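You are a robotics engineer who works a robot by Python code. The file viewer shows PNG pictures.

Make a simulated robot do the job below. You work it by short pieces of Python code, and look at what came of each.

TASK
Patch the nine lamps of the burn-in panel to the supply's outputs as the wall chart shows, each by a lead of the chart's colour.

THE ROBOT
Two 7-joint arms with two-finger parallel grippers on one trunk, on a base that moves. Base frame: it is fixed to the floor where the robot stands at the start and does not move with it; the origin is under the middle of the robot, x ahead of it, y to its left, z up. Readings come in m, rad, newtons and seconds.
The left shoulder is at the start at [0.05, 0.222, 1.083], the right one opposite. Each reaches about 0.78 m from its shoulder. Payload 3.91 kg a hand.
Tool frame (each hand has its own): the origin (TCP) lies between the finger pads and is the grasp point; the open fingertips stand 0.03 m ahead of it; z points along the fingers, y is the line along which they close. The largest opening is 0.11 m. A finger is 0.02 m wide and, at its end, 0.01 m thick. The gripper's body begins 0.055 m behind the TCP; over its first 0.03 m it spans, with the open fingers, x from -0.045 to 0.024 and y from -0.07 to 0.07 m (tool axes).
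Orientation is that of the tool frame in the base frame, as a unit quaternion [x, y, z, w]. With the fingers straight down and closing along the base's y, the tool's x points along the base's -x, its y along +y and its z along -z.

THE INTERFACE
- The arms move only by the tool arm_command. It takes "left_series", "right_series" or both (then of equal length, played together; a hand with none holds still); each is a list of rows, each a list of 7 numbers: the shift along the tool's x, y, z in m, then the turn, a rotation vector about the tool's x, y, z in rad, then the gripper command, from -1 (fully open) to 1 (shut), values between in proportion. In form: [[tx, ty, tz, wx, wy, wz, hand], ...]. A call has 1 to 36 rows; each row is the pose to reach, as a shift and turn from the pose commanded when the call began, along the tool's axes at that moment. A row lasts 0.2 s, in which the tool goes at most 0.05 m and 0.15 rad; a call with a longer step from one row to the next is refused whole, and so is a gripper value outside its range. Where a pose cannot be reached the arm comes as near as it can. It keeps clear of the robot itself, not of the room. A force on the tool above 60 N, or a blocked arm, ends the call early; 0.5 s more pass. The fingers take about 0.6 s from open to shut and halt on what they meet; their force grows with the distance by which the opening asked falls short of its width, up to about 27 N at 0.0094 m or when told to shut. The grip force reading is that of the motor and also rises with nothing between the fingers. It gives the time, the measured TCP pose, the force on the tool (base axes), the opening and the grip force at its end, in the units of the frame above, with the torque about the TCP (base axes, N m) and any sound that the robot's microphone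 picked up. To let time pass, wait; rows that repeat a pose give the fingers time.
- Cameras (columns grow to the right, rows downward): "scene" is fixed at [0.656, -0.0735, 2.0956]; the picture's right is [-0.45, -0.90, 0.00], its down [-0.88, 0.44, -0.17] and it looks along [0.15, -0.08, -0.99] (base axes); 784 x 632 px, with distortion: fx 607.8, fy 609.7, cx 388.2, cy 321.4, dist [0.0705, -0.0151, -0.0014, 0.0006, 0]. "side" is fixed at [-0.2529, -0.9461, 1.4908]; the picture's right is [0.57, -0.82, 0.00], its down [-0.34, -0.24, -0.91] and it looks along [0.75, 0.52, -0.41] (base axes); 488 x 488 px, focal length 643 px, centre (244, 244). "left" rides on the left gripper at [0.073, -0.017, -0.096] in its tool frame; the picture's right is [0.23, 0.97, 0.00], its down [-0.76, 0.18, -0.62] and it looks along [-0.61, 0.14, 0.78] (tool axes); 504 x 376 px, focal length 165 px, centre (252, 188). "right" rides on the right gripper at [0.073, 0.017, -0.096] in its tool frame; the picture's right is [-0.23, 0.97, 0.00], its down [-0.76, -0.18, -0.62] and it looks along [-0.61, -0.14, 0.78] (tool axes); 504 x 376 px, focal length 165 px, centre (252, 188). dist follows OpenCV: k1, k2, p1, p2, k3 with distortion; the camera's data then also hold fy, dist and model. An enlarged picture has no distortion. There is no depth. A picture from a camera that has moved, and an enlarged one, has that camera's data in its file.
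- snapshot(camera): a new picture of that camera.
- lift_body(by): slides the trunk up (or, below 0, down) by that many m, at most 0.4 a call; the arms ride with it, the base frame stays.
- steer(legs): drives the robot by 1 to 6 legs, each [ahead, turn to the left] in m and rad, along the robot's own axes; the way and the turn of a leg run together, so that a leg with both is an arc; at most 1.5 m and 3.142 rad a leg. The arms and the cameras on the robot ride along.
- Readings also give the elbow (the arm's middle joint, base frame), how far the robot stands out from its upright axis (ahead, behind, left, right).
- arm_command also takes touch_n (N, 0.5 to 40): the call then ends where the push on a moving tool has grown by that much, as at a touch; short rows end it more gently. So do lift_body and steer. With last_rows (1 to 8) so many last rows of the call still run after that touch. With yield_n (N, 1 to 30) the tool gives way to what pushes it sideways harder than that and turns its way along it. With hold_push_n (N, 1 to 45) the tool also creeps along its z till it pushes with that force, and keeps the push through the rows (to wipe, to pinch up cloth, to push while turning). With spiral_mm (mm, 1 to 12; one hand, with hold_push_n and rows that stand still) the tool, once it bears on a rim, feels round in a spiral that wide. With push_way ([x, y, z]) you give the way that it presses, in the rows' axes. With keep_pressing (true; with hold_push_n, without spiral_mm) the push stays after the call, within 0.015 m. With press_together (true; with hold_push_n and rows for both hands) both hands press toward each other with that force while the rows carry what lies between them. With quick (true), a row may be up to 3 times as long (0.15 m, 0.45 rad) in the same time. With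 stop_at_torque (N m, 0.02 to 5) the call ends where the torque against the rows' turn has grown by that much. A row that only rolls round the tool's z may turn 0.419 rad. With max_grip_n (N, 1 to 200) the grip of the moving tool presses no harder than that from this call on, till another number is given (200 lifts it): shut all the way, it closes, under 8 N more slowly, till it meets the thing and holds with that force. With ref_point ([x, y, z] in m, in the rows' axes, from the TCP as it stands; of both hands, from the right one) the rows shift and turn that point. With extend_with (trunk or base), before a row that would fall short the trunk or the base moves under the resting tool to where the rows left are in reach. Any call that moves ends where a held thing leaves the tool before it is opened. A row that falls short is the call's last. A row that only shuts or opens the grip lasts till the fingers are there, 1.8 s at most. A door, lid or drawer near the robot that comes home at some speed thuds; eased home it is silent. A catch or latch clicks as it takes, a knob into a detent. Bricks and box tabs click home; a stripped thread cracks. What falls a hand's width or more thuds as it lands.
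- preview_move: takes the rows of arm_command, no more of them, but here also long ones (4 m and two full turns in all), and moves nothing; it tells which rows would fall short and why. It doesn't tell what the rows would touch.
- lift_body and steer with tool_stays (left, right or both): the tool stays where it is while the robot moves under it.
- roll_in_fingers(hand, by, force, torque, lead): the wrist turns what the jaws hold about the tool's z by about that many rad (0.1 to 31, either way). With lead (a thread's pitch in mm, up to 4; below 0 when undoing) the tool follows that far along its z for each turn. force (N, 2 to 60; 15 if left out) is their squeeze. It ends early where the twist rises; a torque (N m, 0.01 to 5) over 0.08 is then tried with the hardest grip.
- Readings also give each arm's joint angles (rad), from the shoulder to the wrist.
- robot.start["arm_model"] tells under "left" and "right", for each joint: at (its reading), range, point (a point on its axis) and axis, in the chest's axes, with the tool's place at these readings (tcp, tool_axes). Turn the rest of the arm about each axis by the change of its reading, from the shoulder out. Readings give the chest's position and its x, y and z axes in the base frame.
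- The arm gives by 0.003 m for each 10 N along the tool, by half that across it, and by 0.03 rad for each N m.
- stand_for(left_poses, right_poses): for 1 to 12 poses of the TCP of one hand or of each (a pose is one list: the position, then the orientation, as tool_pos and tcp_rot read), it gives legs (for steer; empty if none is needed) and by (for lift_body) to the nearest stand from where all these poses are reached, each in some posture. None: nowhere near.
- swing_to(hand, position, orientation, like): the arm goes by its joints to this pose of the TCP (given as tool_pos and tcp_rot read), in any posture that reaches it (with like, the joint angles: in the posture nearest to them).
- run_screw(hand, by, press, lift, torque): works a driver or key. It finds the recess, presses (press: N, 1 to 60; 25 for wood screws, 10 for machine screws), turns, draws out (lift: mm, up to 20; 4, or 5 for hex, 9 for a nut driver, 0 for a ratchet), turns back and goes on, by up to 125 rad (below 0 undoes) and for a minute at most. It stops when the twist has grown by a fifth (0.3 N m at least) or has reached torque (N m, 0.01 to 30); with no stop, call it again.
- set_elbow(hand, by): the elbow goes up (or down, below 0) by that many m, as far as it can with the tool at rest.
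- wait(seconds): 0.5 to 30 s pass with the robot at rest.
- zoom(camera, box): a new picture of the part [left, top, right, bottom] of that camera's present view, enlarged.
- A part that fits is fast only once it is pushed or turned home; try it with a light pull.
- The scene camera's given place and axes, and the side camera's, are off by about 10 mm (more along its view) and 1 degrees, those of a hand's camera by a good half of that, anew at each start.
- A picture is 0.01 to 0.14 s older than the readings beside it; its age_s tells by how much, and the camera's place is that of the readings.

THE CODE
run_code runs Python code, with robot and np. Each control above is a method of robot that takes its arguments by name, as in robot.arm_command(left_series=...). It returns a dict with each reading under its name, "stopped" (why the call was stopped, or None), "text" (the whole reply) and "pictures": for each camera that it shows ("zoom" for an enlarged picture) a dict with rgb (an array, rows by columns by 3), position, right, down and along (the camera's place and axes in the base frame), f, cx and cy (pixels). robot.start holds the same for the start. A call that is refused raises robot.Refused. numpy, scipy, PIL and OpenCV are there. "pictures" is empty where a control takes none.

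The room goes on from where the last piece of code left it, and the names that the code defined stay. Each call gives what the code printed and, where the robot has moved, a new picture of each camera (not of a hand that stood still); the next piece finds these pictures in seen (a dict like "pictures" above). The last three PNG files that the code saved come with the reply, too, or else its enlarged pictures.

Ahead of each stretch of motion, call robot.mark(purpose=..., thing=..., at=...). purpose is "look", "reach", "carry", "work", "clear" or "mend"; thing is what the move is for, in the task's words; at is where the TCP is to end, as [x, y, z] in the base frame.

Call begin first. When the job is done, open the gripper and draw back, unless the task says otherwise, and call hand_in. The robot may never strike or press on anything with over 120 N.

Request:
begin()

```text
The code runs in /workdir/runs/start0.
t: 0.0
left_tool_pos: [0.3994, -0.0528, 0.9992]
left_tcp_rot: [0.0, 1.0, 0.0, 0.0]
left_ft_force: [-0.3, -0.2, 0.6]
left_torque: [0.01, 0.02, 0.0]
left_grip_width: 0.1098
left_gripper_force: 0.0
left_joint angles: [1.628, 0.054, -1.285, 1.492, 1.607, -1.864, 1.45]
left_elbow: [0.3465, 0.2182, 1.104]
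right_tool_pos: [0.306, -0.3525, 1.0635]
right_tcp_rot: [0.0, 1.0, 0.0, 0.0]
right_ft_force: [-0.2, -0.5, 0.5]
right_torque: [-0.02, 0.0, 0.05]
right_grip_width: 0.1101
right_gripper_force: 0.1
right_joint angles: [-0.07, 1.854, 0.532, 2.073, -1.091, 1.812, -2.492]
right_elbow: [0.0764, -0.507, 1.1753]
trunk travel left (down, up): [-0.325, 0.157]
robot x, y, heading: [0.0003, -0.0041, -0.0]
stands out: [0.445, 0.293, 0.293, 0.575]
chest position: [-0.0008, -0.0006, 1.0815]
chest axes: [[1.0, 0.0, 0.0], [0.0, 1.0, 0.0], [0.0, 0.0, 1.0]]
at 0 s; pictures: scene, right, left, side
```

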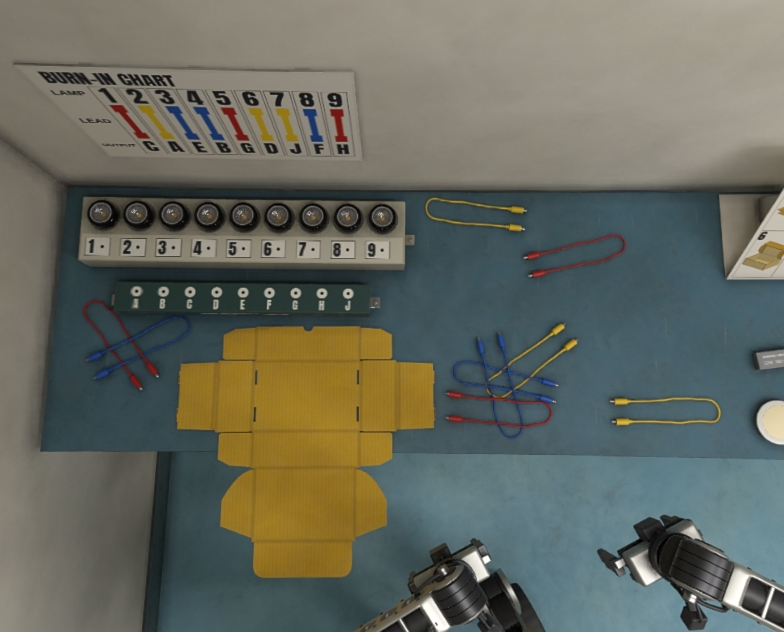

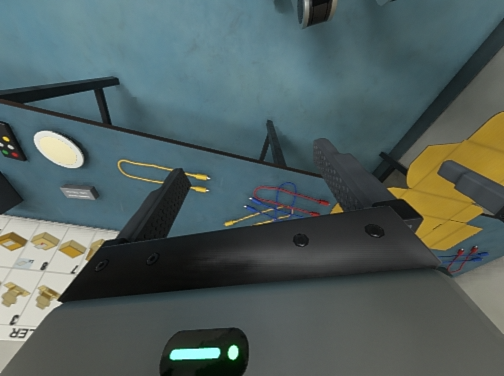

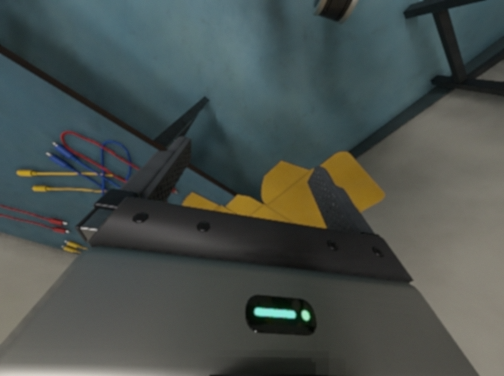

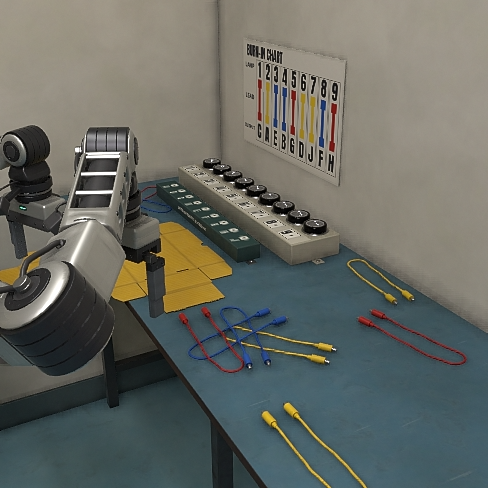

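```python
import numpy as np, cv2, json
from PIL import Image
print(robot.start.keys())
print(robot.start['text'][:3000])
for k,v in robot.start['pictures'].items():
    print(k,{a:(b if a!='rgb' else b.shape) for a,b in v.items()})
print(robot.start['arm_model'])
z1=robot.zoom(camera='scene',box=[10,50,370,180])
z2=robot.zoom(camera='scene',box=[70,180,250,330])
z3=robot.zoom(camera='scene',box=[240,180,420,330])
```

```text
dict_keys(['stopped', 'text', 't', 'left_tool_pos', 'left_tcp_rot', 'left_ft_force', 'left_torque', 'left_grip_width', 'left_gripper_force', 'left_joint angles', 'left_elbow', 'right_tool_pos', 'right_tcp_rot', 'right_ft_force', 'right_torque', 'right_grip_width', 'right_gripper_force', 'right_joint angles', 'right_elbow', 'trunk travel left (down, up)', 'robot x, y, heading', 'stands out', 'chest position', 'chest axes', 'pictures', 'arm_model'])
t: 0.0
left_tool_pos: [0.3994, -0.0528, 0.9992]
left_tcp_rot: [0.0, 1.0, 0.0, 0.0]
left_ft_force: [-0.3, -0.2, 0.6]
left_torque: [0.01, 0.02, 0.0]
left_grip_width: 0.1098
left_gripper_force: 0.0
left_joint angles: [1.628, 0.054, -1.285, 1.492, 1.607, -1.864, 1.45]
left_elbow: [0.3465, 0.2182, 1.104]
right_tool_pos: [0.306, -0.3525, 1.0635]
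right_tcp_rot: [0.0, 1.0, 0.0, 0.0]
right_ft_force: [-0.2, -0.5, 0.5]
right_torque: [-0.02, 0.0, 0.05]
right_grip_width: 0.1101
right_gripper_force: 0.1
right_joint angles: [-0.07, 1.854, 0.532, 2.073, -1.091, 1.812, -2.492]
right_elbow: [0.0764, -0.507, 1.1753]
trunk travel left (down, up): [-0.325, 0.157]
robot x, y, heading: [0.0003, -0.0041, -0.0]
stands out: [0.445, 0.293, 0.293, 0.575]
chest position: [-0.0008, -0.0006, 1.0815]
chest axes: [[1.0, 0.0, 0.0], [0.0, 1.0, 0.0], [0.0, 0.0, 1.0]]
scene {'position': array([ 0.656 , -0.0735,  2.0956]), 'right': array([-0.4456, -0.8952,  0.    ]), 'down': array([-0.8823,  0.4391, -0.1695]), 'along': array([ 0.1517, -0.0755, -0.9855]), 'f': 607.8, 'cx': 388.2, 'cy': 321.4, 'fy': 609.7, 'dist': array([ 0.0705, -0.0151, -0.0014,  0.0006,  0.    ]), 'model': 'radial', 'age_s': 0.106, 'rgb': (632, 784, 3)}
right {'position': array([ 0.2322, -0.3356,  1.1585]), 'right': array([ 2.263e-01,  9.741e-01, -9.000e-04]), 'down': array([ 0.761 , -0.1762,  0.6244]), 'along': array([ 0.608 , -0.142 , -0.7811]), 'f': 164.6, 'cx': 252.0, 'cy': 188.0, 'age_s': 0.093, 'rgb': (376, 504, 3)}
left {'position': array([ 0.3283, -0.0682,  1.0956]), 'right': array([-2.267e-01,  9.739e-01,  6.000e-04]), 'down': array([0.7629, 0.1772, 0.6218]), 'along': array([ 0.6055,  0.1414, -0.7832]), 'f': 164.6, 'cx': 252.0, 'cy': 188.0, 'age_s': 0.087, 'rgb': (376, 504, 3)}
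side {'position': array([-0.2529, -0.9461,  1.4908]), 'right': array([ 0.5749, -0.8182,  0.    ]), 'down': array([-0.3381, -0.2376, -0.9106]), 'along': array([ 0.7451,  0.5236, -0.4132]), 'f': 642.9, 'cx': 244.0, 'cy': 244.0, 'age_s': 0.114, 'rgb': (488, 488, 3)}
{'left': {'at': [1.62892, 0.05411, -1.28491, 1.49138, 1.60762, -1.86314, 1.45107], 'range': [[-1.15192, 2.96706], [-0.40143, 2.56563], [-2.56563, 2.56563], [0.03491, 2.51327], [-2.86234, 2.86234], [-2.00713, 2.00713], [-3.00197, 3.00197]], 'point': [[0.05, 0.1578, 0.0], [0.05, 0.2222, 0.0], [0.139, 0.2271, 0.0052], [0.3474, 0.2192, 0.023], [0.3777, 0.1342, 0.0502], [0.4001, -0.052, 0.1067], [0.4001, -0.052, 0.0517]], 'axis': [[0.0, -1.0, 0.0], [-0.0581, 0.0, 0.9983], [-0.9968, -0.0541, -0.058], [0.071, -0.2816, -0.9569], [-0.1144, 0.9507, -0.2882], [-0.9928, -0.1195, 0.0], [0.0, 0.0, 1.0]], 'slides': [False, False, False, False, False, False, False], 'tcp': [0.4001, -0.052, -0.0833], 'tool_axes': [[-1.0, 0.0, 0.0], [0.0, 1.0, 0.0], [0.0, 0.0, -1.0]]}, 'right': {'at': [-0.07016, 1.85424, 0.53198, 2.07432, -1.08996, 1.81148, -2.49216], 'range': [[-1.15192, 2.96706], [-0.40143, 2.56563], [-2.56563, 2.56563], [0.03491, 2.51327], [-2.86234, 2.86234], [-2.00713, 2.00713], [-3.00197, 3.00197]], 'point': [[0.05, -0.1578, 0.0], [0.05, -0.2222, 0.0], [0.0517, -0.308, 0.0249], [0.0737, -0.5051, 0.0915], [0.154, -0.4664, 0.1224], [0.3054, -0.3514, 0.1691], [0.3054, -0.3514, 0.1141]], 'axis': [[0.0, -1.0, 0.0], [-0.9975, 0.0, 0.0701], [0.0196, -0.9601, 0.2789], [-0.448, 0.2409, 0.8609], [0.7735, 0.5874, 0.2381], [-0.6047, 0.7964, -0.0004], [0.0, -0.0005, -1.0]], 'slides': [False, False, False, False, False, False, False], 'tcp': [0.3054, -0.3515, -0.0209], 'tool_axes': [[-1.0, -0.0001, 0.0], [-0.0001, 1.0, -0.0005], [0.0, -0.0005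, -1.0]]}}
at 0 s; pictures: 002_zoom.png, 003_zoom.png, 004_zoom.png
```

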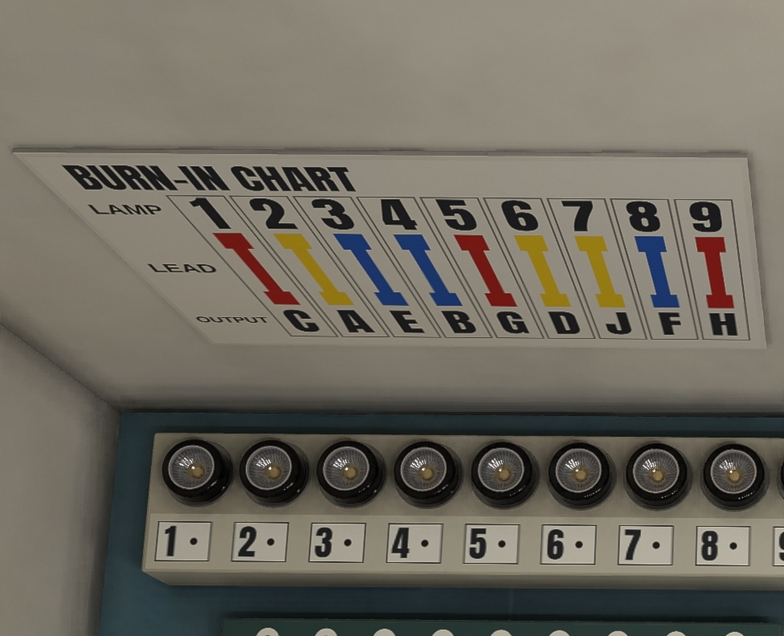

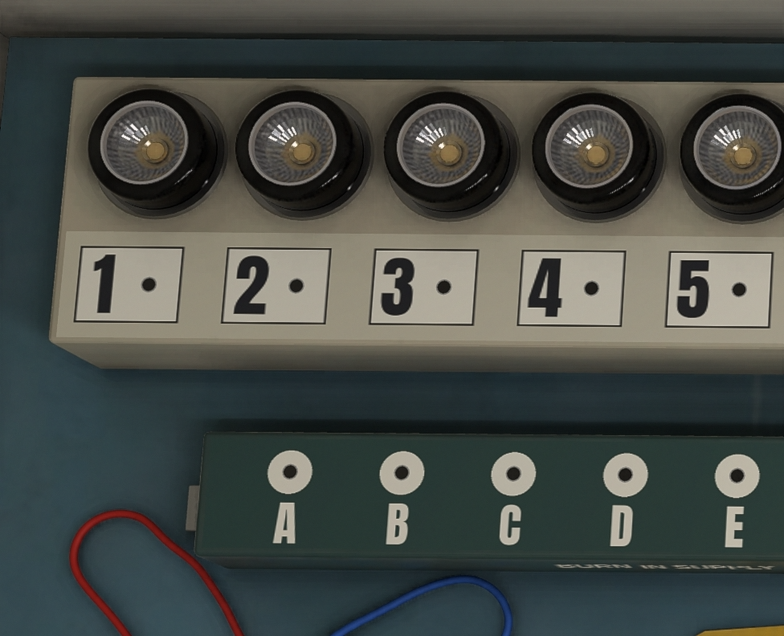

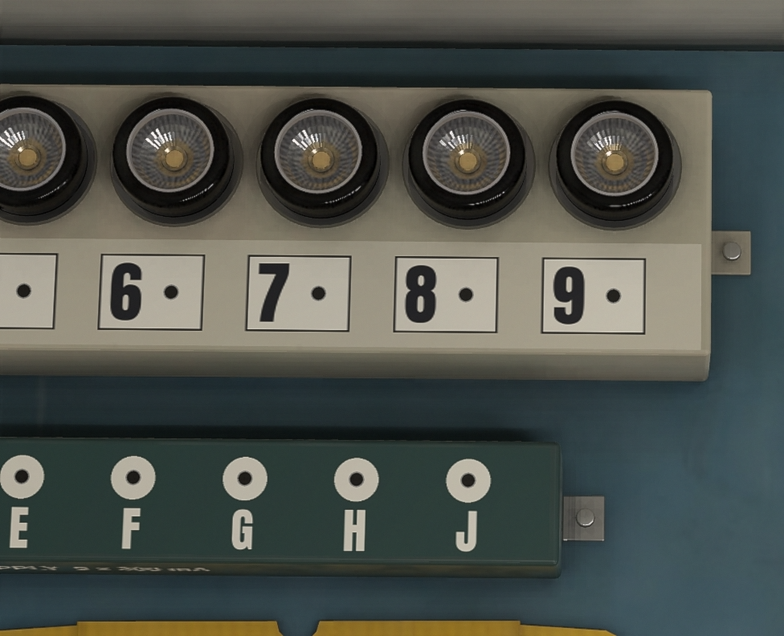

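```python
z4=robot.zoom(camera='scene',box=[435,310,595,450])
z5=robot.zoom(camera='scene',box=[70,285,200,400])
z6=robot.zoom(camera='scene',box=[415,180,635,300])
```

```text
at 0 s; pictures: 005_zoom.png, 006_zoom.png, 007_zoom.png
```

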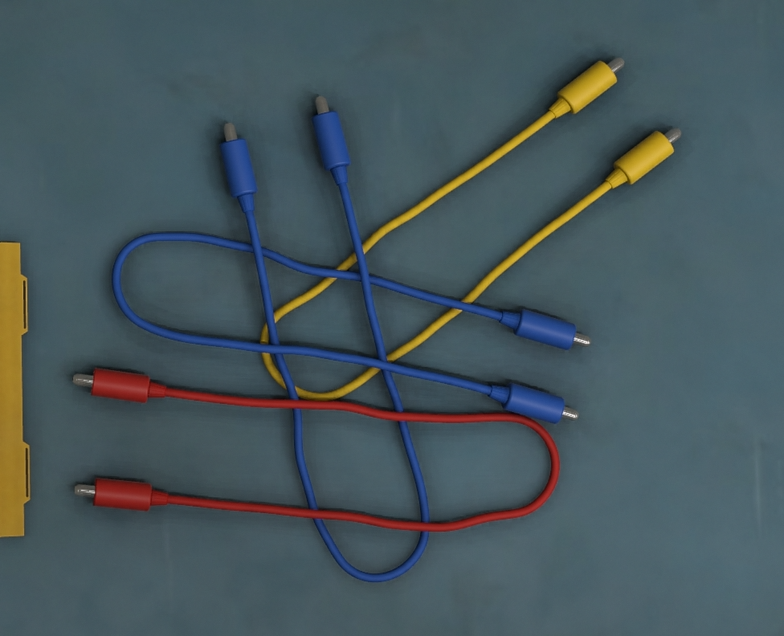

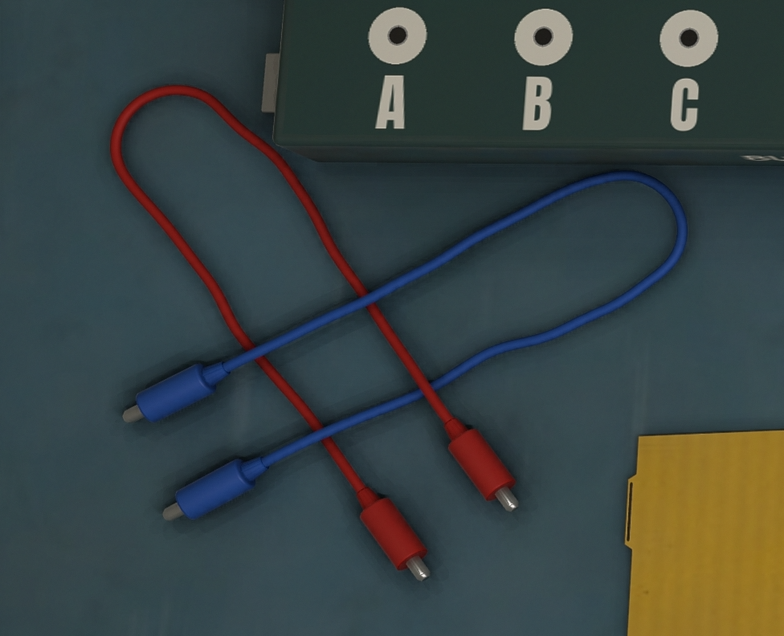

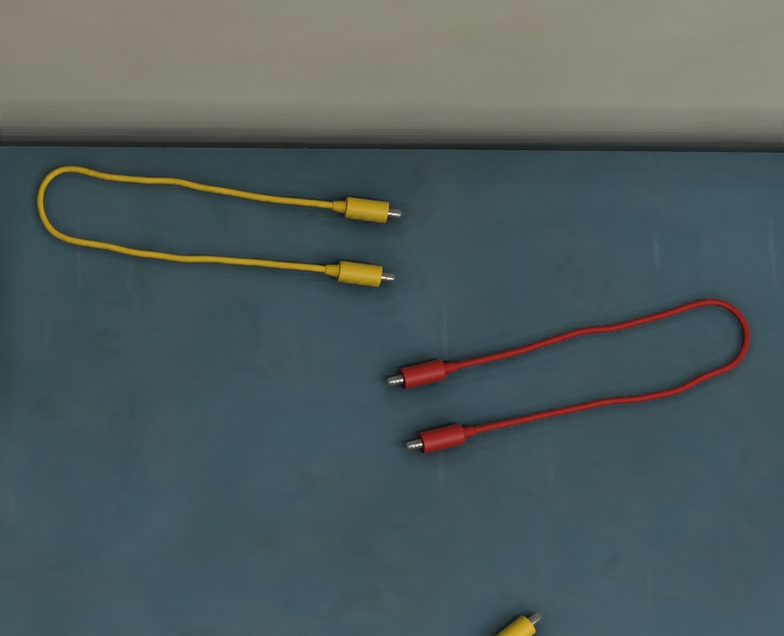

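```python
s1=robot.zoom(camera='side',box=[150,140,350,290])
s2=robot.zoom(camera='side',box=[170,290,350,390])
s3=robot.zoom(camera='side',box=[240,385,330,450])
```

```text
at 0 s; pictures: 008_zoom.png, 009_zoom.png, 010_zoom.png
```

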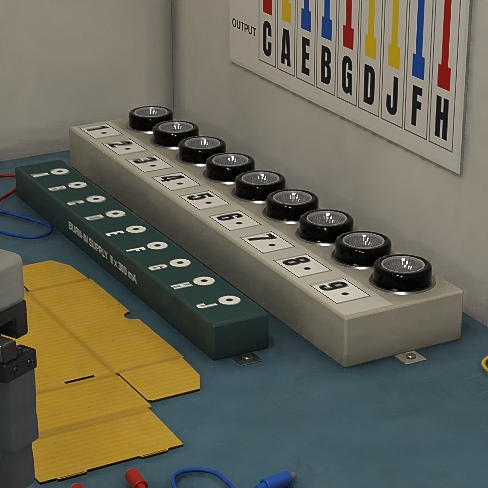

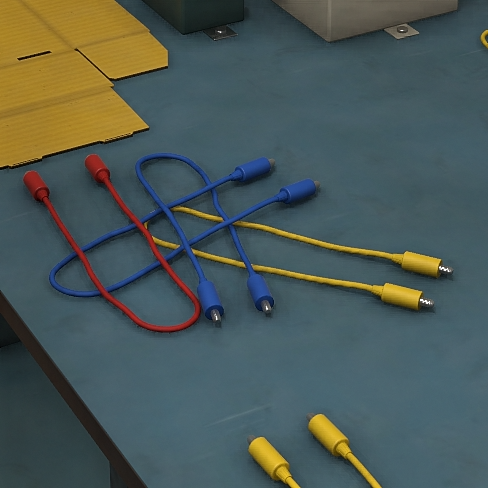

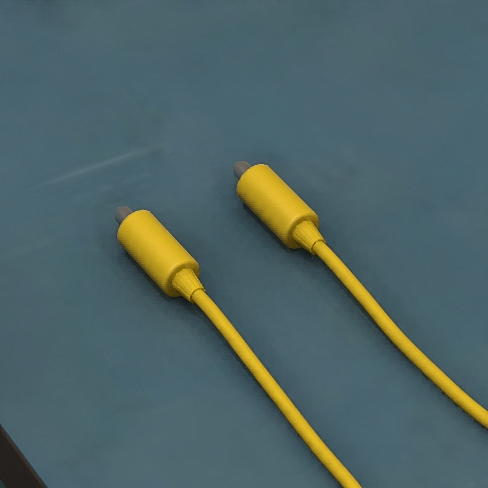

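```python
from scipy.spatial.transform import Rotation as Rot
from scipy.optimize import least_squares
np.set_printoptions(precision=4,suppress=True,linewidth=160)
def P(z): return z['pictures']['zoom']
def ray(p,u,v):
    f=p['f']; fy=p.get('fy',f)
    if 'dist' in p and p['dist'] is not None and np.any(p['dist']):
        K=np.array([[f,0,p['cx']],[0,fy,p['cy']],[0,0,1.]])
        x,y=cv2.undistortPoints(np.array([[[u,v]]],float),K,np.array(p['dist']))[0,0]
    else: x,y=(u-p['cx'])/f,(v-p['cy'])/fy
    d=np.array(p['right'])*x+np.array(p['down'])*y+np.array(p['along'])
    return np.array(p['position']),d/np.linalg.norm(d)
def proj(p,X):
    X=np.array(X,float)-np.array(p['position'])
    x,y,z=X@np.array(p['right']),X@np.array(p['down']),X@np.array(p['along'])
    x=x/z;y=y/z
    if 'dist' in p and p['dist'] is not None and np.any(p['dist']):
        k1,k2,p1,p2,k3=p['dist']; r2=x*x+y*y; c=1+k1*r2+k2*r2*r2
        x,y=x*c+2*p1*x*y+p2*(r2+2*x*x), y*c+p1*(r2+2*y*y)+2*p2*x*y
    return np.stack([p['f']*x+p['cx'],p.get('fy',p['f'])*y+p['cy']],-1)
def onz(p,u,v,z):
    o,d=ray(p,u,v); return o+d*(z-o[2])/d[2]
def tri(obs):
    A=np.zeros((3,3));b=np.zeros(3);rs=[]
    for p,u,v in obs:
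        o,d=ray(p,u,v);M=np.eye(3)-np.outer(d,d);A+=M;b+=M@o;rs.append((o,M))
    X=np.linalg.solve(A,b)
    return X,[round(float(np.linalg.norm(M@(X-o))),4) for o,M in rs]
print({a:(b if a!='rgb' else b.shape) for a,b in P(z2).items()})
print('1',tri([(P(z2),149,285),(P(s1),103,129)]))
print('9',tri([(P(z3),613,296),(P(s1),345,294)]))
print('A',tri([(P(z2),290,472),(P(s1),58,171)]))
print('J',tri([(P(z3),468,480),(P(s1),229,300)]))
print('screw1',tri([(P(z3),732,251),(P(s1),409,355)]))
print('screw2',tri([(P(z3),586,518),(P(s1),246,357)]))
print('yellow tip',tri([(P(z4),622,62),(P(s2),453,272)]),tri([(P(z4),679,133),(P(s2),435,305)]))
print('blue tip',tri([(P(z4),589,342),(P(s2),268,313)]),tri([(P(z4),577,415),(P(s2),218,322)]))
print('lamp9',tri([(P(z3),614,152),(P(s1),402,265)]))
```

```text
{'position': array([ 0.656 , -0.0735,  2.0956]), 'right': array([-0.4456, -0.8952,  0.    ]), 'down': array([-0.8823,  0.4391, -0.1695]), 'along': array([ 0.1517, -0.0755, -0.9855]), 'f': 2604.5, 'cx': 1356.6, 'cy': 598.9, 'age_s': 0.106, 'rgb': (636, 784, 3)}
1 (array([1.2385, 0.2929, 0.8767]), [0.0061, 0.0061])
9 (array([ 0.9842, -0.2208,  0.8658]), [0.003, 0.003])
A (array([1.1298, 0.2744, 0.8544]), [0.0075, 0.0075])
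J (array([ 0.9351, -0.1164,  0.8507]), [0.0047, 0.0047])
screw1 (array([ 0.9919, -0.2919,  0.8153]), [0.0032, 0.0032])
screw2 (array([ 0.8993, -0.1623,  0.8139]), [0.0049, 0.0049])
yellow tip (array([ 0.6801, -0.5062,  0.8111]), [0.0019, 0.0019]) (array([ 0.639 , -0.5141,  0.8102]), [0.0017, 0.0017])
blue tip (array([ 0.5709, -0.4275,  0.8084]), [0.0042, 0.0042]) (array([ 0.5437, -0.406 ,  0.8082]), [0.0046, 0.0046])
lamp9 (array([ 1.0441, -0.2511,  0.8841]), [0.0032, 0.0032])
at 0 s; pictures: none, as the robot has not moved
```

```python
sc=robot.start['pictures']['scene']; sd=robot.start['pictures']['side']
a1=onz(P(z2),149,285,0.868);a9=onz(P(z3),613,296,0.868)
d=a1-a9; TH=np.arctan2(d[1],d[0])-np.pi/2; print('heading',TH,np.linalg.norm(d)/8)
RT=Rot.from_euler('z',TH).as_matrix()
def toT(X): return np.array(X)@RT
def toB(X): return np.array(X)@RT.T
for n,(u,v,z) in dict(edgeL=(41,451,.805),edgeR=(783,459,.805),backL=(66,186,.805),backR=(700,193,.805),cbtipL=(254,576,.805),cbtipR=(352,576,.805),cbL=(220,525,.805),cbR=(386,525,.805),cbwingL=(178,428,.805),cbwingR=(435,428,.805),cbback=(308,326,.805),
   supFL=(113,311,.85),supFR=(370,311,.85),supBL=(116,281,.85),supBR=(369,283,.85),panFL=(80,259,.868),panFR=(405,262,.868),panBR=(405,201,.868)).items():
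    print(n,toT(onz(sc,u,v,z)))
for n,(p,u,v,z) in {'1':(z2,149,285,.868),'9':(z3,613,296,.868),'A':(z2,290,472,.85),'J':(z3,468,480,.85)}.items(): print(n,toT(onz(P(p),u,v,z)))
def ortho(p,z,x0,x1,y0,y1,s=0.001,grid=0.1):
    xs=np.arange(x1,x0,-s);ys=np.arange(y1,y0,-s)
    Y,X=np.meshgrid(ys,xs)
    W=toB(np.stack([X,Y,np.full_like(X,z)],-1).reshape(-1,3))
    uv=proj(p,W).reshape(len(xs),len(ys),2).astype(np.float32)
    im=cv2.remap(np.ascontiguousarray(p['rgb']),uv[...,0],uv[...,1],cv2.INTER_CUBIC)
    if grid:
      for x in np.arange(np.ceil(x0/grid)*grid,x1,grid):
        r=int(round((x1-x)/s));cv2.line(im,(0,r),(im.shape[1],r),(255,255,255),1);cv2.putText(im,'%.2f'%x,(2,r-2),0,0.4,(255,255,0),1)
      for y in np.arange(np.ceil(y0/grid)*grid,y1,grid):
        c=int(round((y1-y)/s));cv2.line(im,(c,0),(c,im.shape[0]),(255,255,255),1);cv2.putText(im,'%.2f'%y,(c+2,12),0,0.4,(255,255,0),1)
    return im
Image.fromarray(ortho(sc,0.805,0.1,1.25,-0.65,1.05,0.0014)).save('map.png')
zz=robot.zoom(camera='right',box=[150,0,504,200]); Image.fromarray(P(zz)['rgb']).save('r.png')
zz=robot.zoom(camera='left',box=[150,0,504,200]); Image.fromarray(P(zz)['rgb']).save('l.png')
print(toT(onz(robot.start['pictures']['right'],318,12,0.08)),toT(onz(robot.start['pictures']['left'],338,8,0.08)))
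print((onz(robot.start['pictures']['right'],318,12,0.08)),(onz(robot.start['pictures']['left'],338,8,0.08)))
```

```text
heading -0.4704465043118038 0.07209700173787281
edgeL [0.5664 0.9383 0.805 ]
edgeR [ 0.5651 -0.5651  0.805 ]
backL [1.1336 0.943  0.805 ]
backR [ 1.1295 -0.4459  0.805 ]
cbtipL [0.3259 0.4959 0.805 ]
cbtipR [0.3264 0.3015 0.805 ]
cbL [0.4215 0.5694 0.805 ]
cbR [0.4227 0.2347 0.805 ]
cbwingL [0.6124 0.6677 0.805 ]
cbwingR [0.6157 0.1342 0.805 ]
cbback [0.8284 0.4061 0.805 ]
supFL [0.8486 0.8005 0.85  ]
supFR [0.8538 0.2718 0.85  ]
supBL [0.9118 0.7996 0.85  ]
supBR [0.9135 0.2747 0.85  ]
panFL [0.9527 0.867  0.868 ]
panFR [0.9545 0.1998 0.868 ]
panBR [1.0868 0.2004 0.868 ]
1 [0.9796 0.8248 0.868 ]
9 [0.9796 0.248  0.868 ]
A [0.8907 0.7562 0.85  ]
J [0.8909 0.3184 0.85  ]
[0.1354 0.0572 0.08  ] [-0.035   0.2612  0.08  ]
[ 0.1466 -0.0104  0.08  ] [0.0872 0.2487 0.08  ]
at 0 s; pictures: map.png, r.png, l.png
```

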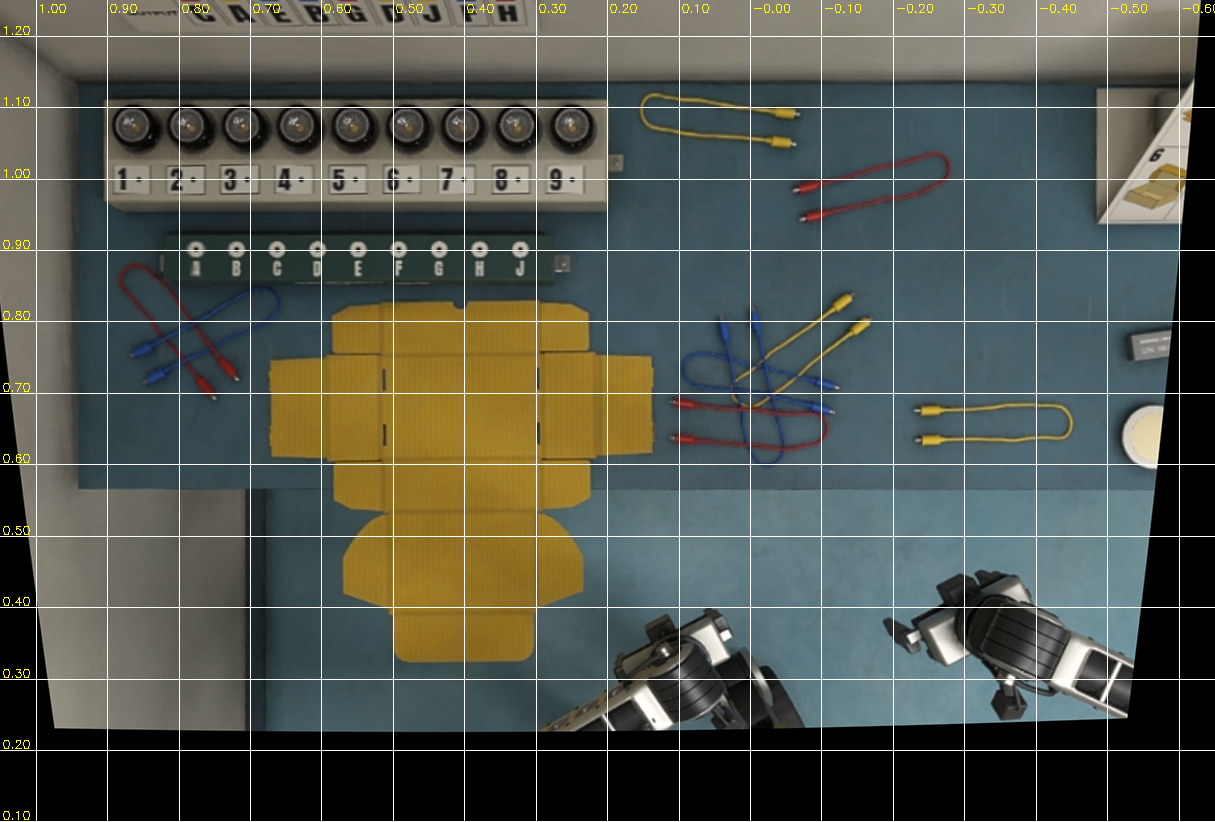

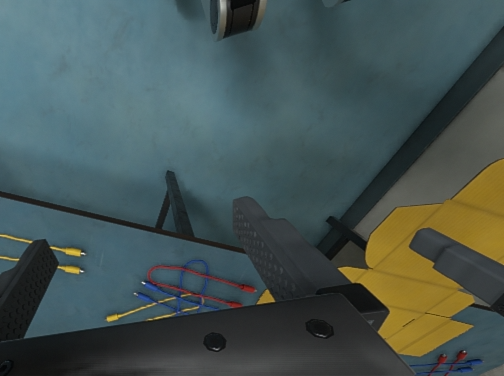

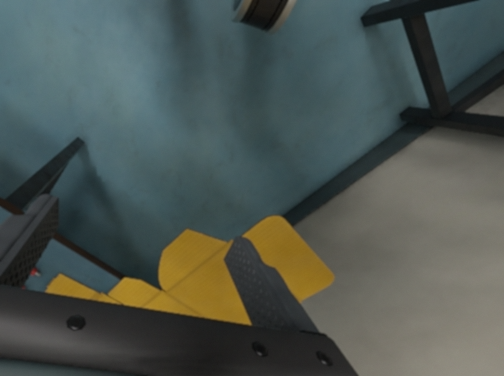

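```python
rc=robot.start['pictures']['right']; lc=robot.start['pictures']['left']
print('mid leg',toT(onz(rc,270,122,0)),toT(onz(lc,207,99,0)), toT(tri([(rc,270,122),(lc,207,99)])[0]))
print('left leg',toT(onz(rc,383,154,0)),toT(onz(sd,112,406,0)))
print('right legs',toT(onz(rc,115,80,0)),toT(onz(rc,104,120,0)))
print('other furniture',toT(onz(lc,407,14,0)),toT(onz(lc,435,82,0)))
print('wheel',tri([(rc,318,12),(lc,338,8)]))
a=ortho(rc,0.0,-0.4,1.3,-1.3,1.3,0.004,0.2); b=ortho(lc,0.0,-0.4,1.3,-1.3,1.3,0.004,0.2)
Image.fromarray(np.vstack([a,b])).save('floor.png')
zz=robot.zoom(camera='scene',box=[400,510,580,632]); Image.fromarray(P(zz)['rgb']).save('r.png')
zz=robot.zoom(camera='side',box=[0,280,260,488]); Image.fromarray(P(zz)['rgb']).save('l.png')
```

```text
mid leg [0.6691 0.0081 0.    ] [0.6438 0.0086 0.    ] [ 0.6602  0.0086 -0.013 ]
left leg [0.6883 0.9291 0.    ] [0.6596 0.9181 0.    ]
right legs [ 0.6594 -0.9555  0.    ] [ 0.9268 -1.0883  0.    ]
other furniture [-0.258   0.5359  0.    ] [-0.2563  0.9465  0.    ]
wheel (array([ 0.1837, -0.0051,  0.4845]), [0.1221, 0.1221])
at 0 s; pictures: floor.png, r.png, l.png
```

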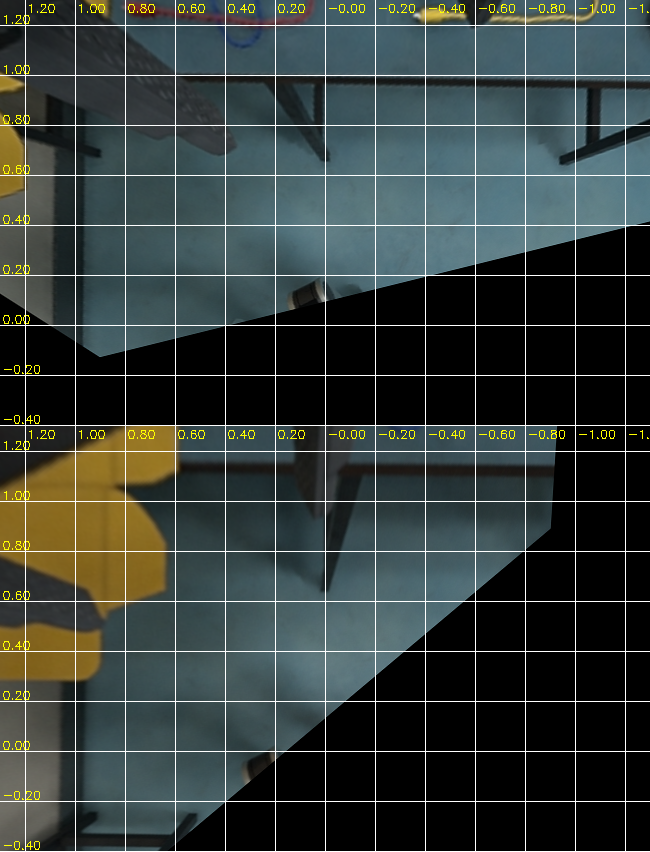

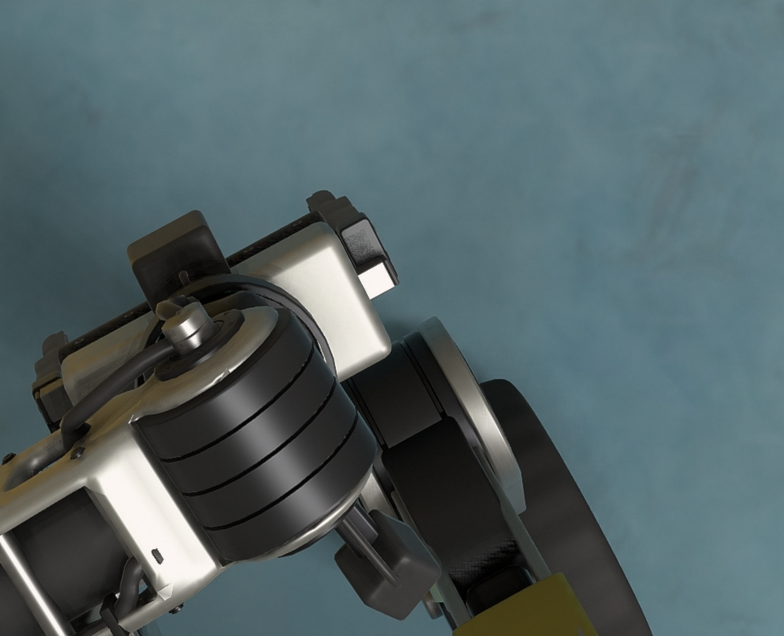

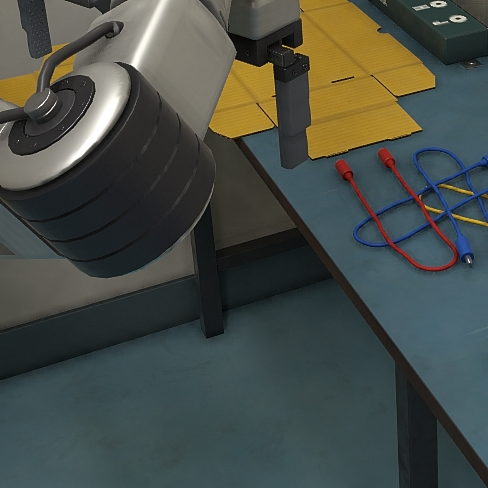

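```python
zk=robot.zoom(camera='scene',box=[450,560,570,632]); Image.fromarray(P(zk)['rgb']).save('k.png')
zr=robot.zoom(camera='right',box=[280,0,420,50]); Image.fromarray(P(zr)['rgb']).save('r.png')
zl=robot.zoom(camera='left',box=[240,0,380,50]); Image.fromarray(P(zl)['rgb']).save('l.png')
print('knee R',tri([(sc,492,590),(rc,317,20)]))
for z in (0.1,0.25,0.45,0.6): print(z,onz(sc,517,597,z),onz(sc,548,630,z),onz(sc,500,584,z),onz(rc,317,27,z),onz(lc,336,20,z))
AM=robot.start['arm_model']
def fk(side,q,full=False):
    m=AM[side];R=np.eye(3);t=np.zeros(3);pts=[];axs=[]
    for i in range(7):
        p=R@np.array(m['point'][i])+t;ax=R@np.array(m['axis'][i]);ax/=np.linalg.norm(ax)
        pts.append(p);axs.append(ax)
        Ri=Rot.from_rotvec(ax*(q[i]-m['at'][i])).as_matrix()
        R=Ri@R;t=Ri@(t-p)+p
    pos=R@np.array(m['tcp'])+t; Rt=R@np.array(m['tool_axes']).T
    return (pos,Rt,np.array(pts),np.array(axs)) if full else (pos,Rt)
for s in ('left','right'):
    for q in ([0,0,0,0.035,0,0,0],[1.57,0,0,0.035,0,0,0],[1.57,0.5,0,0.035,0,0,0],[0,0,0,1.57,0,0,0]):
        pos,Rt,pts,axs=fk(s,q,True);print(s,q,pos,Rt[:,0],Rt[:,2],pts[3],pts[5],np.linalg.norm(pts[5]-pts[1]))
```

```text
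knee R (array([ 0.1905, -0.1298,  0.4768]), [0.0044, 0.0044])
0.1 [ 0.027  -0.1987  0.1   ] [-0.0931 -0.2377  0.1   ] [ 0.0817 -0.17    0.1   ] [ 0.1965 -0.0201  0.1   ] [0.1254 0.2532 0.1   ]
0.25 [ 0.0743 -0.1893  0.25  ] [-0.0368 -0.2253  0.25  ] [ 0.1248 -0.1627  0.25  ] [ 0.2015 -0.0648  0.25  ] [0.156  0.2047 0.25  ]
0.45 [ 0.1374 -0.1768  0.45  ] [ 0.0383 -0.2089  0.45  ] [ 0.1824 -0.153   0.45  ] [ 0.2083 -0.1244  0.45  ] [0.1967 0.1402 0.45  ]
0.6 [ 0.1846 -0.1673  0.6   ] [ 0.0946 -0.1965  0.6   ] [ 0.2256 -0.1458  0.6   ] [ 0.2133 -0.1691  0.6   ] [0.2273 0.0918 0.6   ]
left [0, 0, 0, 0.035, 0, 0, 0] [ 0.0669  0.2222 -0.776 ] [-0.9994  0.     -0.035 ] [ 0.035   0.     -0.9994] [ 0.07    0.2223 -0.2976] [ 0.0602  0.2222 -0.5861] 0.5862282911824195
left [1.57, 0, 0, 0.035, 0, 0, 0] [0.826  0.2222 0.0163] [ 0.0342  0.     -0.9994] [0.9994 0.     0.0342] [0.3477 0.2223 0.0198] [0.6361 0.2222 0.0098] 0.5862282911824195
left [1.57, 0.5, 0, 0.035, 0, 0, 0] [0.731  0.5943 0.0163] [ 0.0299  0.0168 -0.9994] [0.8771 0.4792 0.0343] [0.3112 0.365  0.0198] [0.5644 0.5032 0.0098] 0.5862282911824195
left [0, 0, 0, 1.57, 0, 0, 0] [ 0.548   0.2222 -0.3179] [-0.0008  0.0001 -1.    ] [ 1.     -0.     -0.0008] [ 0.07    0.2223 -0.2976] [ 0.358   0.2222 -0.3177] 0.4425302723204284
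right [0, 0, 0, 0.035, 0, 0, 0] [ 0.0666 -0.2221 -0.776 ] [-0.9994 -0.0001 -0.0349] [ 0.0349  0.0001 -0.9994] [ 0.07   -0.2221 -0.2976] [ 0.06   -0.2221 -0.5861] 0.5861867718744126
right [1.57, 0, 0, 0.035, 0, 0, 0] [ 0.826  -0.2221  0.016 ] [ 0.0341 -0.0001 -0.9994] [0.9994 0.0001 0.0341] [ 0.3476 -0.2221  0.0198] [ 0.6361 -0.2221  0.0095] 0.5861867718744128
right [1.57, 0.5, 0, 0.035, 0, 0, 0] [ 0.7311 -0.5941  0.016 ] [ 0.0298 -0.0168 -0.9994] [ 0.8771 -0.479   0.0342] [ 0.3112 -0.3648  0.0198] [ 0.5644 -0.5031  0.0096] 0.5861867718744127
right [0, 0, 0, 1.57, 0, 0, 0] [ 0.5479 -0.2222 -0.3181] [-0.0009 -0.0001 -1.    ] [ 1.     -0.     -0.0009] [ 0.07   -0.2221 -0.2976] [ 0.3579 -0.2221 -0.318 ] 0.4426354753550934
at 0 s; pictures: k.png, r.png, l.png
```

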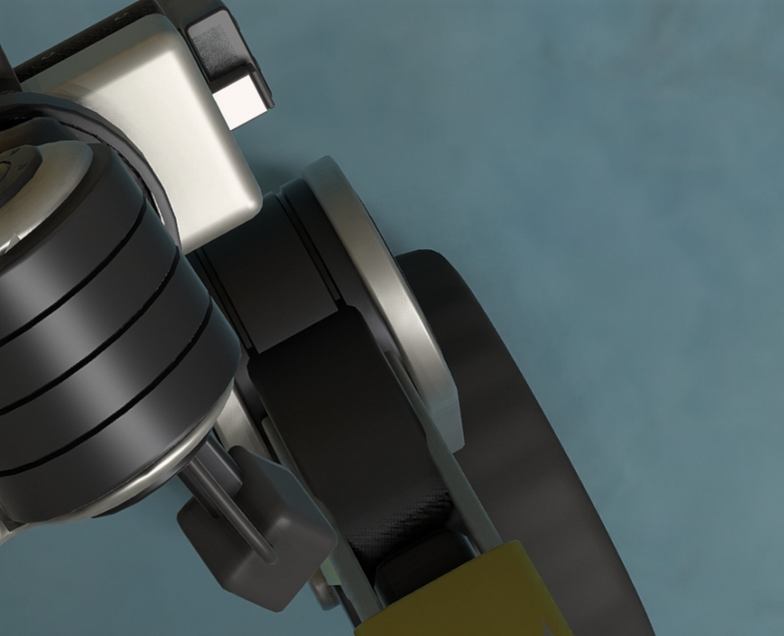

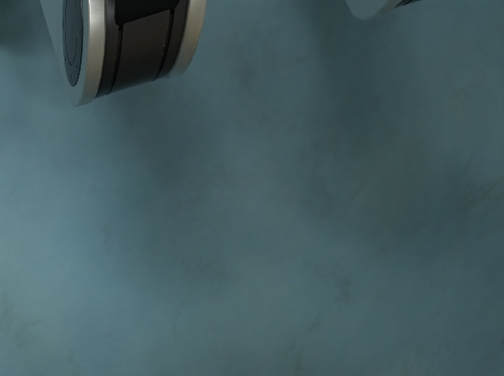

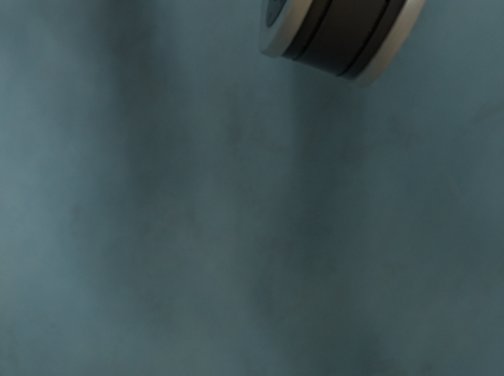

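```python
def Rq(q): return Rot.from_quat(q).as_matrix()
def rows_from(p0,R0,poses,g):
    out=[]
    for i,(p,R) in enumerate(poses):
        gi=g[i] if np.ndim(g) else g
        out.append([*map(float,R0.T@(np.array(p)-p0)),*map(float,Rot.from_matrix(R0.T@R).as_rotvec()),float(gi)])
    return out
S=robot.start
p0=np.array(S['right_tool_pos']);R0=Rq(S['right_tcp_rot'])
Rt=Rot.from_euler('y',0.9).as_matrix()@R0
poses=[(np.array([0.3,-0.15,0.83]),Rt)]+[(np.array([x,-0.15,0.83]),Rt) for x in np.arange(0.26,0.0,-0.02)]
r=robot.preview_move(right_series=rows_from(p0,R0,poses,1))
print(r['text']); print(r.keys())
def toolR(pin_az,beta):
    # plug lying level with pin toward azimuth (T frame); camera on pin side
    p=np.array([np.cos(pin_az),np.sin(pin_az),0]);up=np.array([0,0,1.])
    z=np.sin(beta)*p-np.cos(beta)*up; x=np.cos(beta)*p+np.sin(beta)*up
    return RT@np.stack([x,np.cross(z,x),z],1)
def insR(az,theta):
    h=np.array([np.cos(az),np.sin(az),0]);up=np.array([0,0,1.])
    z=np.sin(theta)*h-np.cos(theta)*up; x=-np.cos(theta)*h-np.sin(theta)*up
    return RT@np.stack([x,np.cross(z,x),z],1)
def pose(pT,R): return [*map(float,toB(pT)),*map(float,Rot.from_matrix(R).as_quat())]
print(robot.stand_for(left_poses=[pose([0.965,0.81,0.9],insR(0.6,0.7))])['text'])
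print(robot.stand_for(left_poses=[pose([0.965,0.5,0.9],insR(0.,0.7))],right_poses=[pose([0.965,0.3,0.9],insR(0.,0.7))])['text'])
```

```text
right hand would fall short: row 1, 2, 3, 4, 5, 6, 7, 8, 9, 10, 11, 12, 13, 14 (row 1: joint 1, 2 at its end (1 is at the shoulder); short by 0.053 m and 0.14 rad; no clear posture reaches the last pose from here; it does with the base -0.1 m ahead and 0.0 to the left and the trunk moved by -0.15; with extend_with the robot looks for a place from which the rows are in reach)
dict_keys(['stopped', 'text', 'right hand would fall short', 'pictures'])
legs: [[0.0, 0.709], [0.6915, 0.0], [0.0, -1.756]]
by: 0.0
legs: None
by: None
at 0 s; pictures: scene, side
```

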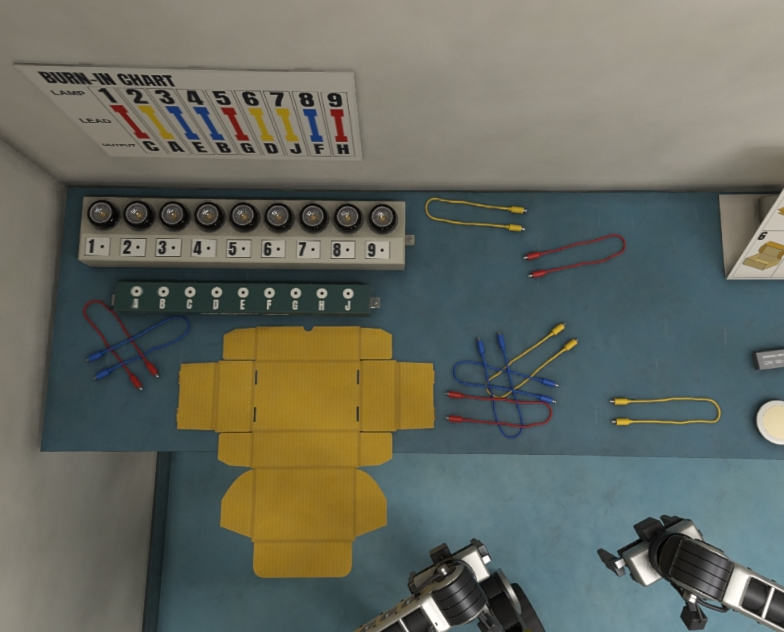

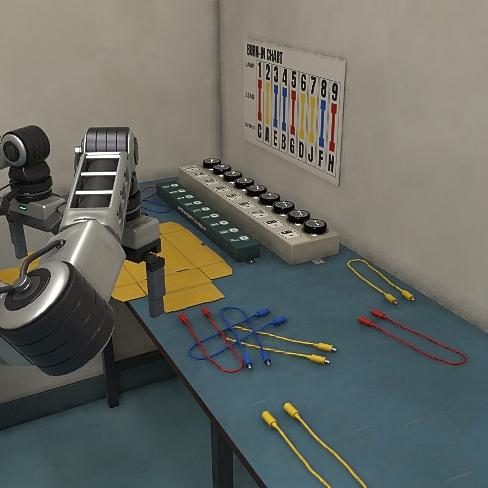

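```python
def stand(l=None,r=None,base=(0.0003,-0.0041,0.0)):
    kw={}
    if l: kw['left_poses']=l
    if r: kw['right_poses']=r
    o=robot.stand_for(**kw)
    if o['legs'] is None: return None
    x,y,h=base
    for a,t in o['legs']:
        if abs(t)<1e-6: x+=a*np.cos(h);y+=a*np.sin(h)
        else: x+=a/t*(np.sin(h+t)-np.sin(h));y+=-a/t*(np.cos(h+t)-np.cos(h));h+=t
    return toT([x,y,0])[:2],round(np.degrees(h-TH),1),o['by']
def insP(X,Y,z,az,th=0.7):
    return pose([X-0.018*np.cos(az),Y-0.018*np.sin(az),z+0.032],insR(az,th))
for Y in (0.825,0.753,0.681,0.609,0.536,0.464,0.39,0.25):
    for az in (0,0.7):
        print('L',Y,az,stand(l=[insP(0.98,Y,0.868,az)]))
for Y in (0.536,0.464,0.39,0.25):
    print('R',Y,stand(r=[insP(0.98,Y,0.868,0.7)]))
print('Y1',stand(l=[pose([1.05,-0.02,0.835],toolR(-1.57,0.87))]))
print('R1',stand(r=[pose([0.955,-0.11,0.835],toolR(1.77,0.87))]))
print('both',stand(l=[pose([1.0,0.1,0.9],insR(0,0.7))],r=[pose([1.0,-0.3,0.9],insR(0,0.7))]))
print('both',stand(l=[pose([1.07,0.1,0.9],insR(0,0.7))],r=[pose([1.07,-0.3,0.9],insR(0,0.7))]))
print('both',stand(l=[pose([1.12,0.1,0.9],insR(0,0.7))],r=[pose([1.12,-0.3,0.9],insR(0,0.7))]))
```

```text
L 0.825 0 (array([0.2659, 0.6357]), np.float64(-33.0), 0.0)
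L 0.825 0.7 (array([0.2659, 0.6357]), np.float64(-33.0), 0.0)
L 0.753 0 (array([0.2659, 0.6357]), np.float64(-33.0), 0.0)
L 0.753 0.7 (array([0.2659, 0.6357]), np.float64(-33.0), 0.0)
L 0.681 0 (array([0.2659, 0.6357]), np.float64(-33.0), 0.0)
L 0.681 0.7 (array([0.1995, 0.6015]), np.float64(-63.1), 0.0)
L 0.609 0 (array([0.2659, 0.6357]), np.float64(-33.0), 0.0)
L 0.609 0.7 (array([0.3034, 0.0659]), np.float64(-33.0), 0.0)
L 0.536 0 (array([0.3034, 0.0659]), np.float64(-33.0), 0.0)
L 0.536 0.7 (array([0.3034, 0.0659]), np.float64(-33.0), 0.0)
L 0.464 0 (array([0.3034, 0.0659]), np.float64(-33.0), 0.0)
L 0.464 0.7 (array([0.3034, 0.0659]), np.float64(-33.0), 0.0)
L 0.39 0 (array([ 0.3375, -0.0014]), np.float64(-3.0), 0.0)
L 0.39 0.7 (array([ 0.3375, -0.0014]), np.float64(-3.0), 0.0)
L 0.25 0 (array([ 0.3375, -0.0014]), np.float64(-3.0), 0.0)
L 0.25 0.7 (array([ 0.3375, -0.0014]), np.float64(-3.0), 0.0)
R 0.536 (array([0.3364, 0.1665]), np.float64(86.9), -0.2)
R 0.464 (array([0.3364, 0.1665]), np.float64(57.0), -0.2)
R 0.39 (array([0.2695, 0.1325]), np.float64(57.0), 0.0)
R 0.25 (array([0.2695, 0.1325]), np.float64(42.0), 0.0)
Y1 (array([ 0.3375, -0.0014]), np.float64(-63.1), -0.1)
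R1 (array([ 0.3387, -0.1688]), np.float64(42.0), -0.1)
both (array([ 0.3727, -0.2356]), np.float64(-3.1), 0.0)
both (array([ 0.4067, -0.3026]), np.float64(-3.1), 0.0)
both None
at 0 s; pictures: scene, side
```

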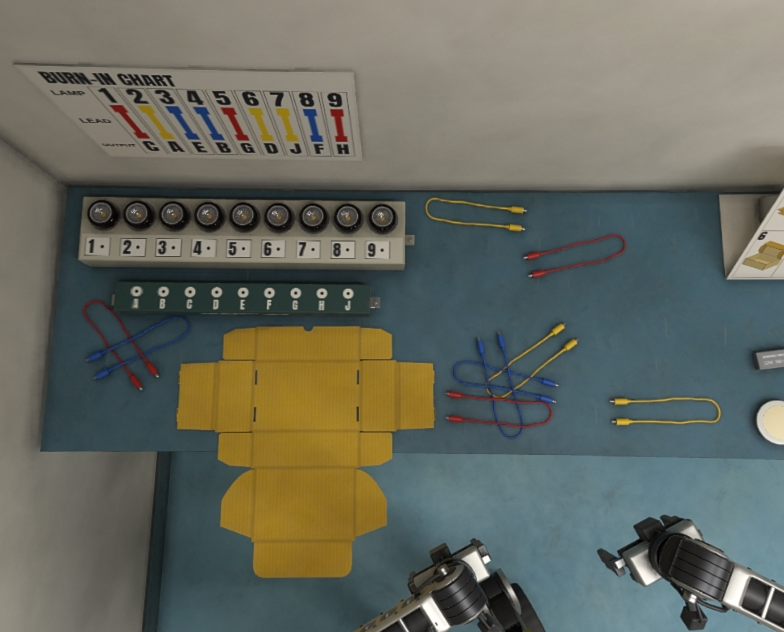

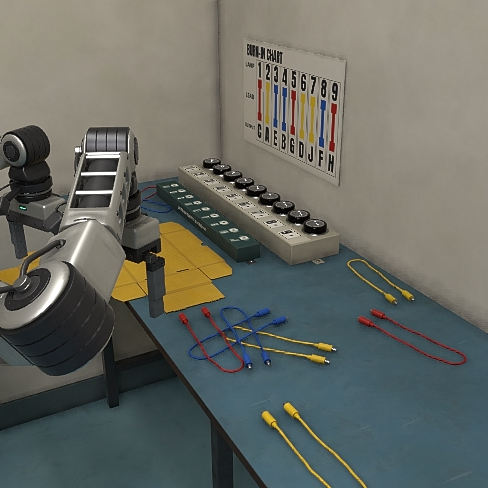

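```python
ST=dict(robot.start)
def upd(r,pr=True):
    ST.update({k:v for k,v in r.items() if k not in('pictures',)})
    if pr:
        b=ST['robot x, y, heading']
        print('t',ST['t'],'stopped',r.get('stopped'),'baseT',toT([b[0],b[1],0])[:2],round(np.degrees(b[2]-TH),1),'chest z',ST['chest position'][2])
    return r
def arc_to(X,Y):
    x,y,h=ST['robot x, y, heading']; t=toB([X,Y,0]); dx,dy=t[0]-x,t[1]-y
    c=np.hypot(dx,dy); a=(np.arctan2(dy,dx)-h+np.pi)%(2*np.pi)-np.pi
    if abs(a)>np.pi/2: a=(a+2*np.pi)%(2*np.pi)-np.pi; c=-c
    return [float(c*a/np.sin(a) if abs(a)>1e-5 else c),float(2*a)]
leg=arc_to(0.24,0.05);print(leg)
robot.mark(purpose='reach',thing='yellow lead at the back of the bench',at=[0.57,-0.37,1.0])
r=upd(robot.steer(legs=[leg]));print(r['text'])
zz=robot.zoom(camera='scene',box=[300,430,620,632])
```

```text
[0.2463611312132701, -0.4982886343270758]
t 2.1 stopped None baseT [0.2387 0.055 ] -1.2 chest z 1.0829
t: 2.1
left_tool_pos: [0.5657, -0.2964, 0.9994]
left_tcp_rot: [0.244, 0.97, 0.0, 0.0]
left_ft_force: [-0.6, -0.1, -1.2]
left_torque: [0.0, -0.01, -0.03]
left_grip_width: 0.1098
left_gripper_force: 0.1
left_joint angles: [1.628, 0.052, -1.285, 1.491, 1.607, -1.864, 1.452]
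left_elbow: [0.647, -0.0313, 1.108]
right_tool_pos: [0.3402, -0.5137, 1.0618]
right_tcp_rot: [0.244, 0.97, 0.0, 0.0]
right_ft_force: [0.7, -0.1, 0.6]
right_torque: [-0.03, 0.03, 0.0]
right_grip_width: 0.1101
right_gripper_force: 0.0
right_joint angles: [-0.072, 1.855, 0.532, 2.072, -1.089, 1.812, -2.494]
right_elbow: [0.0603, -0.5359, 1.176]
trunk travel left (down, up): [-0.325, 0.157]
robot x, y, heading: [0.2377, -0.0592, -0.491]
stands out: [0.445, 0.293, 0.293, 0.575]
chest position: [0.237, -0.0595, 1.0829]
chest axes: [[0.8806, -0.4738, -0.0002], [0.4738, 0.8806, 0.0001], [0.0001, -0.0002, 1.0]]
at 2 s; pictures: scene, right, left, side, 049_zoom.png
```

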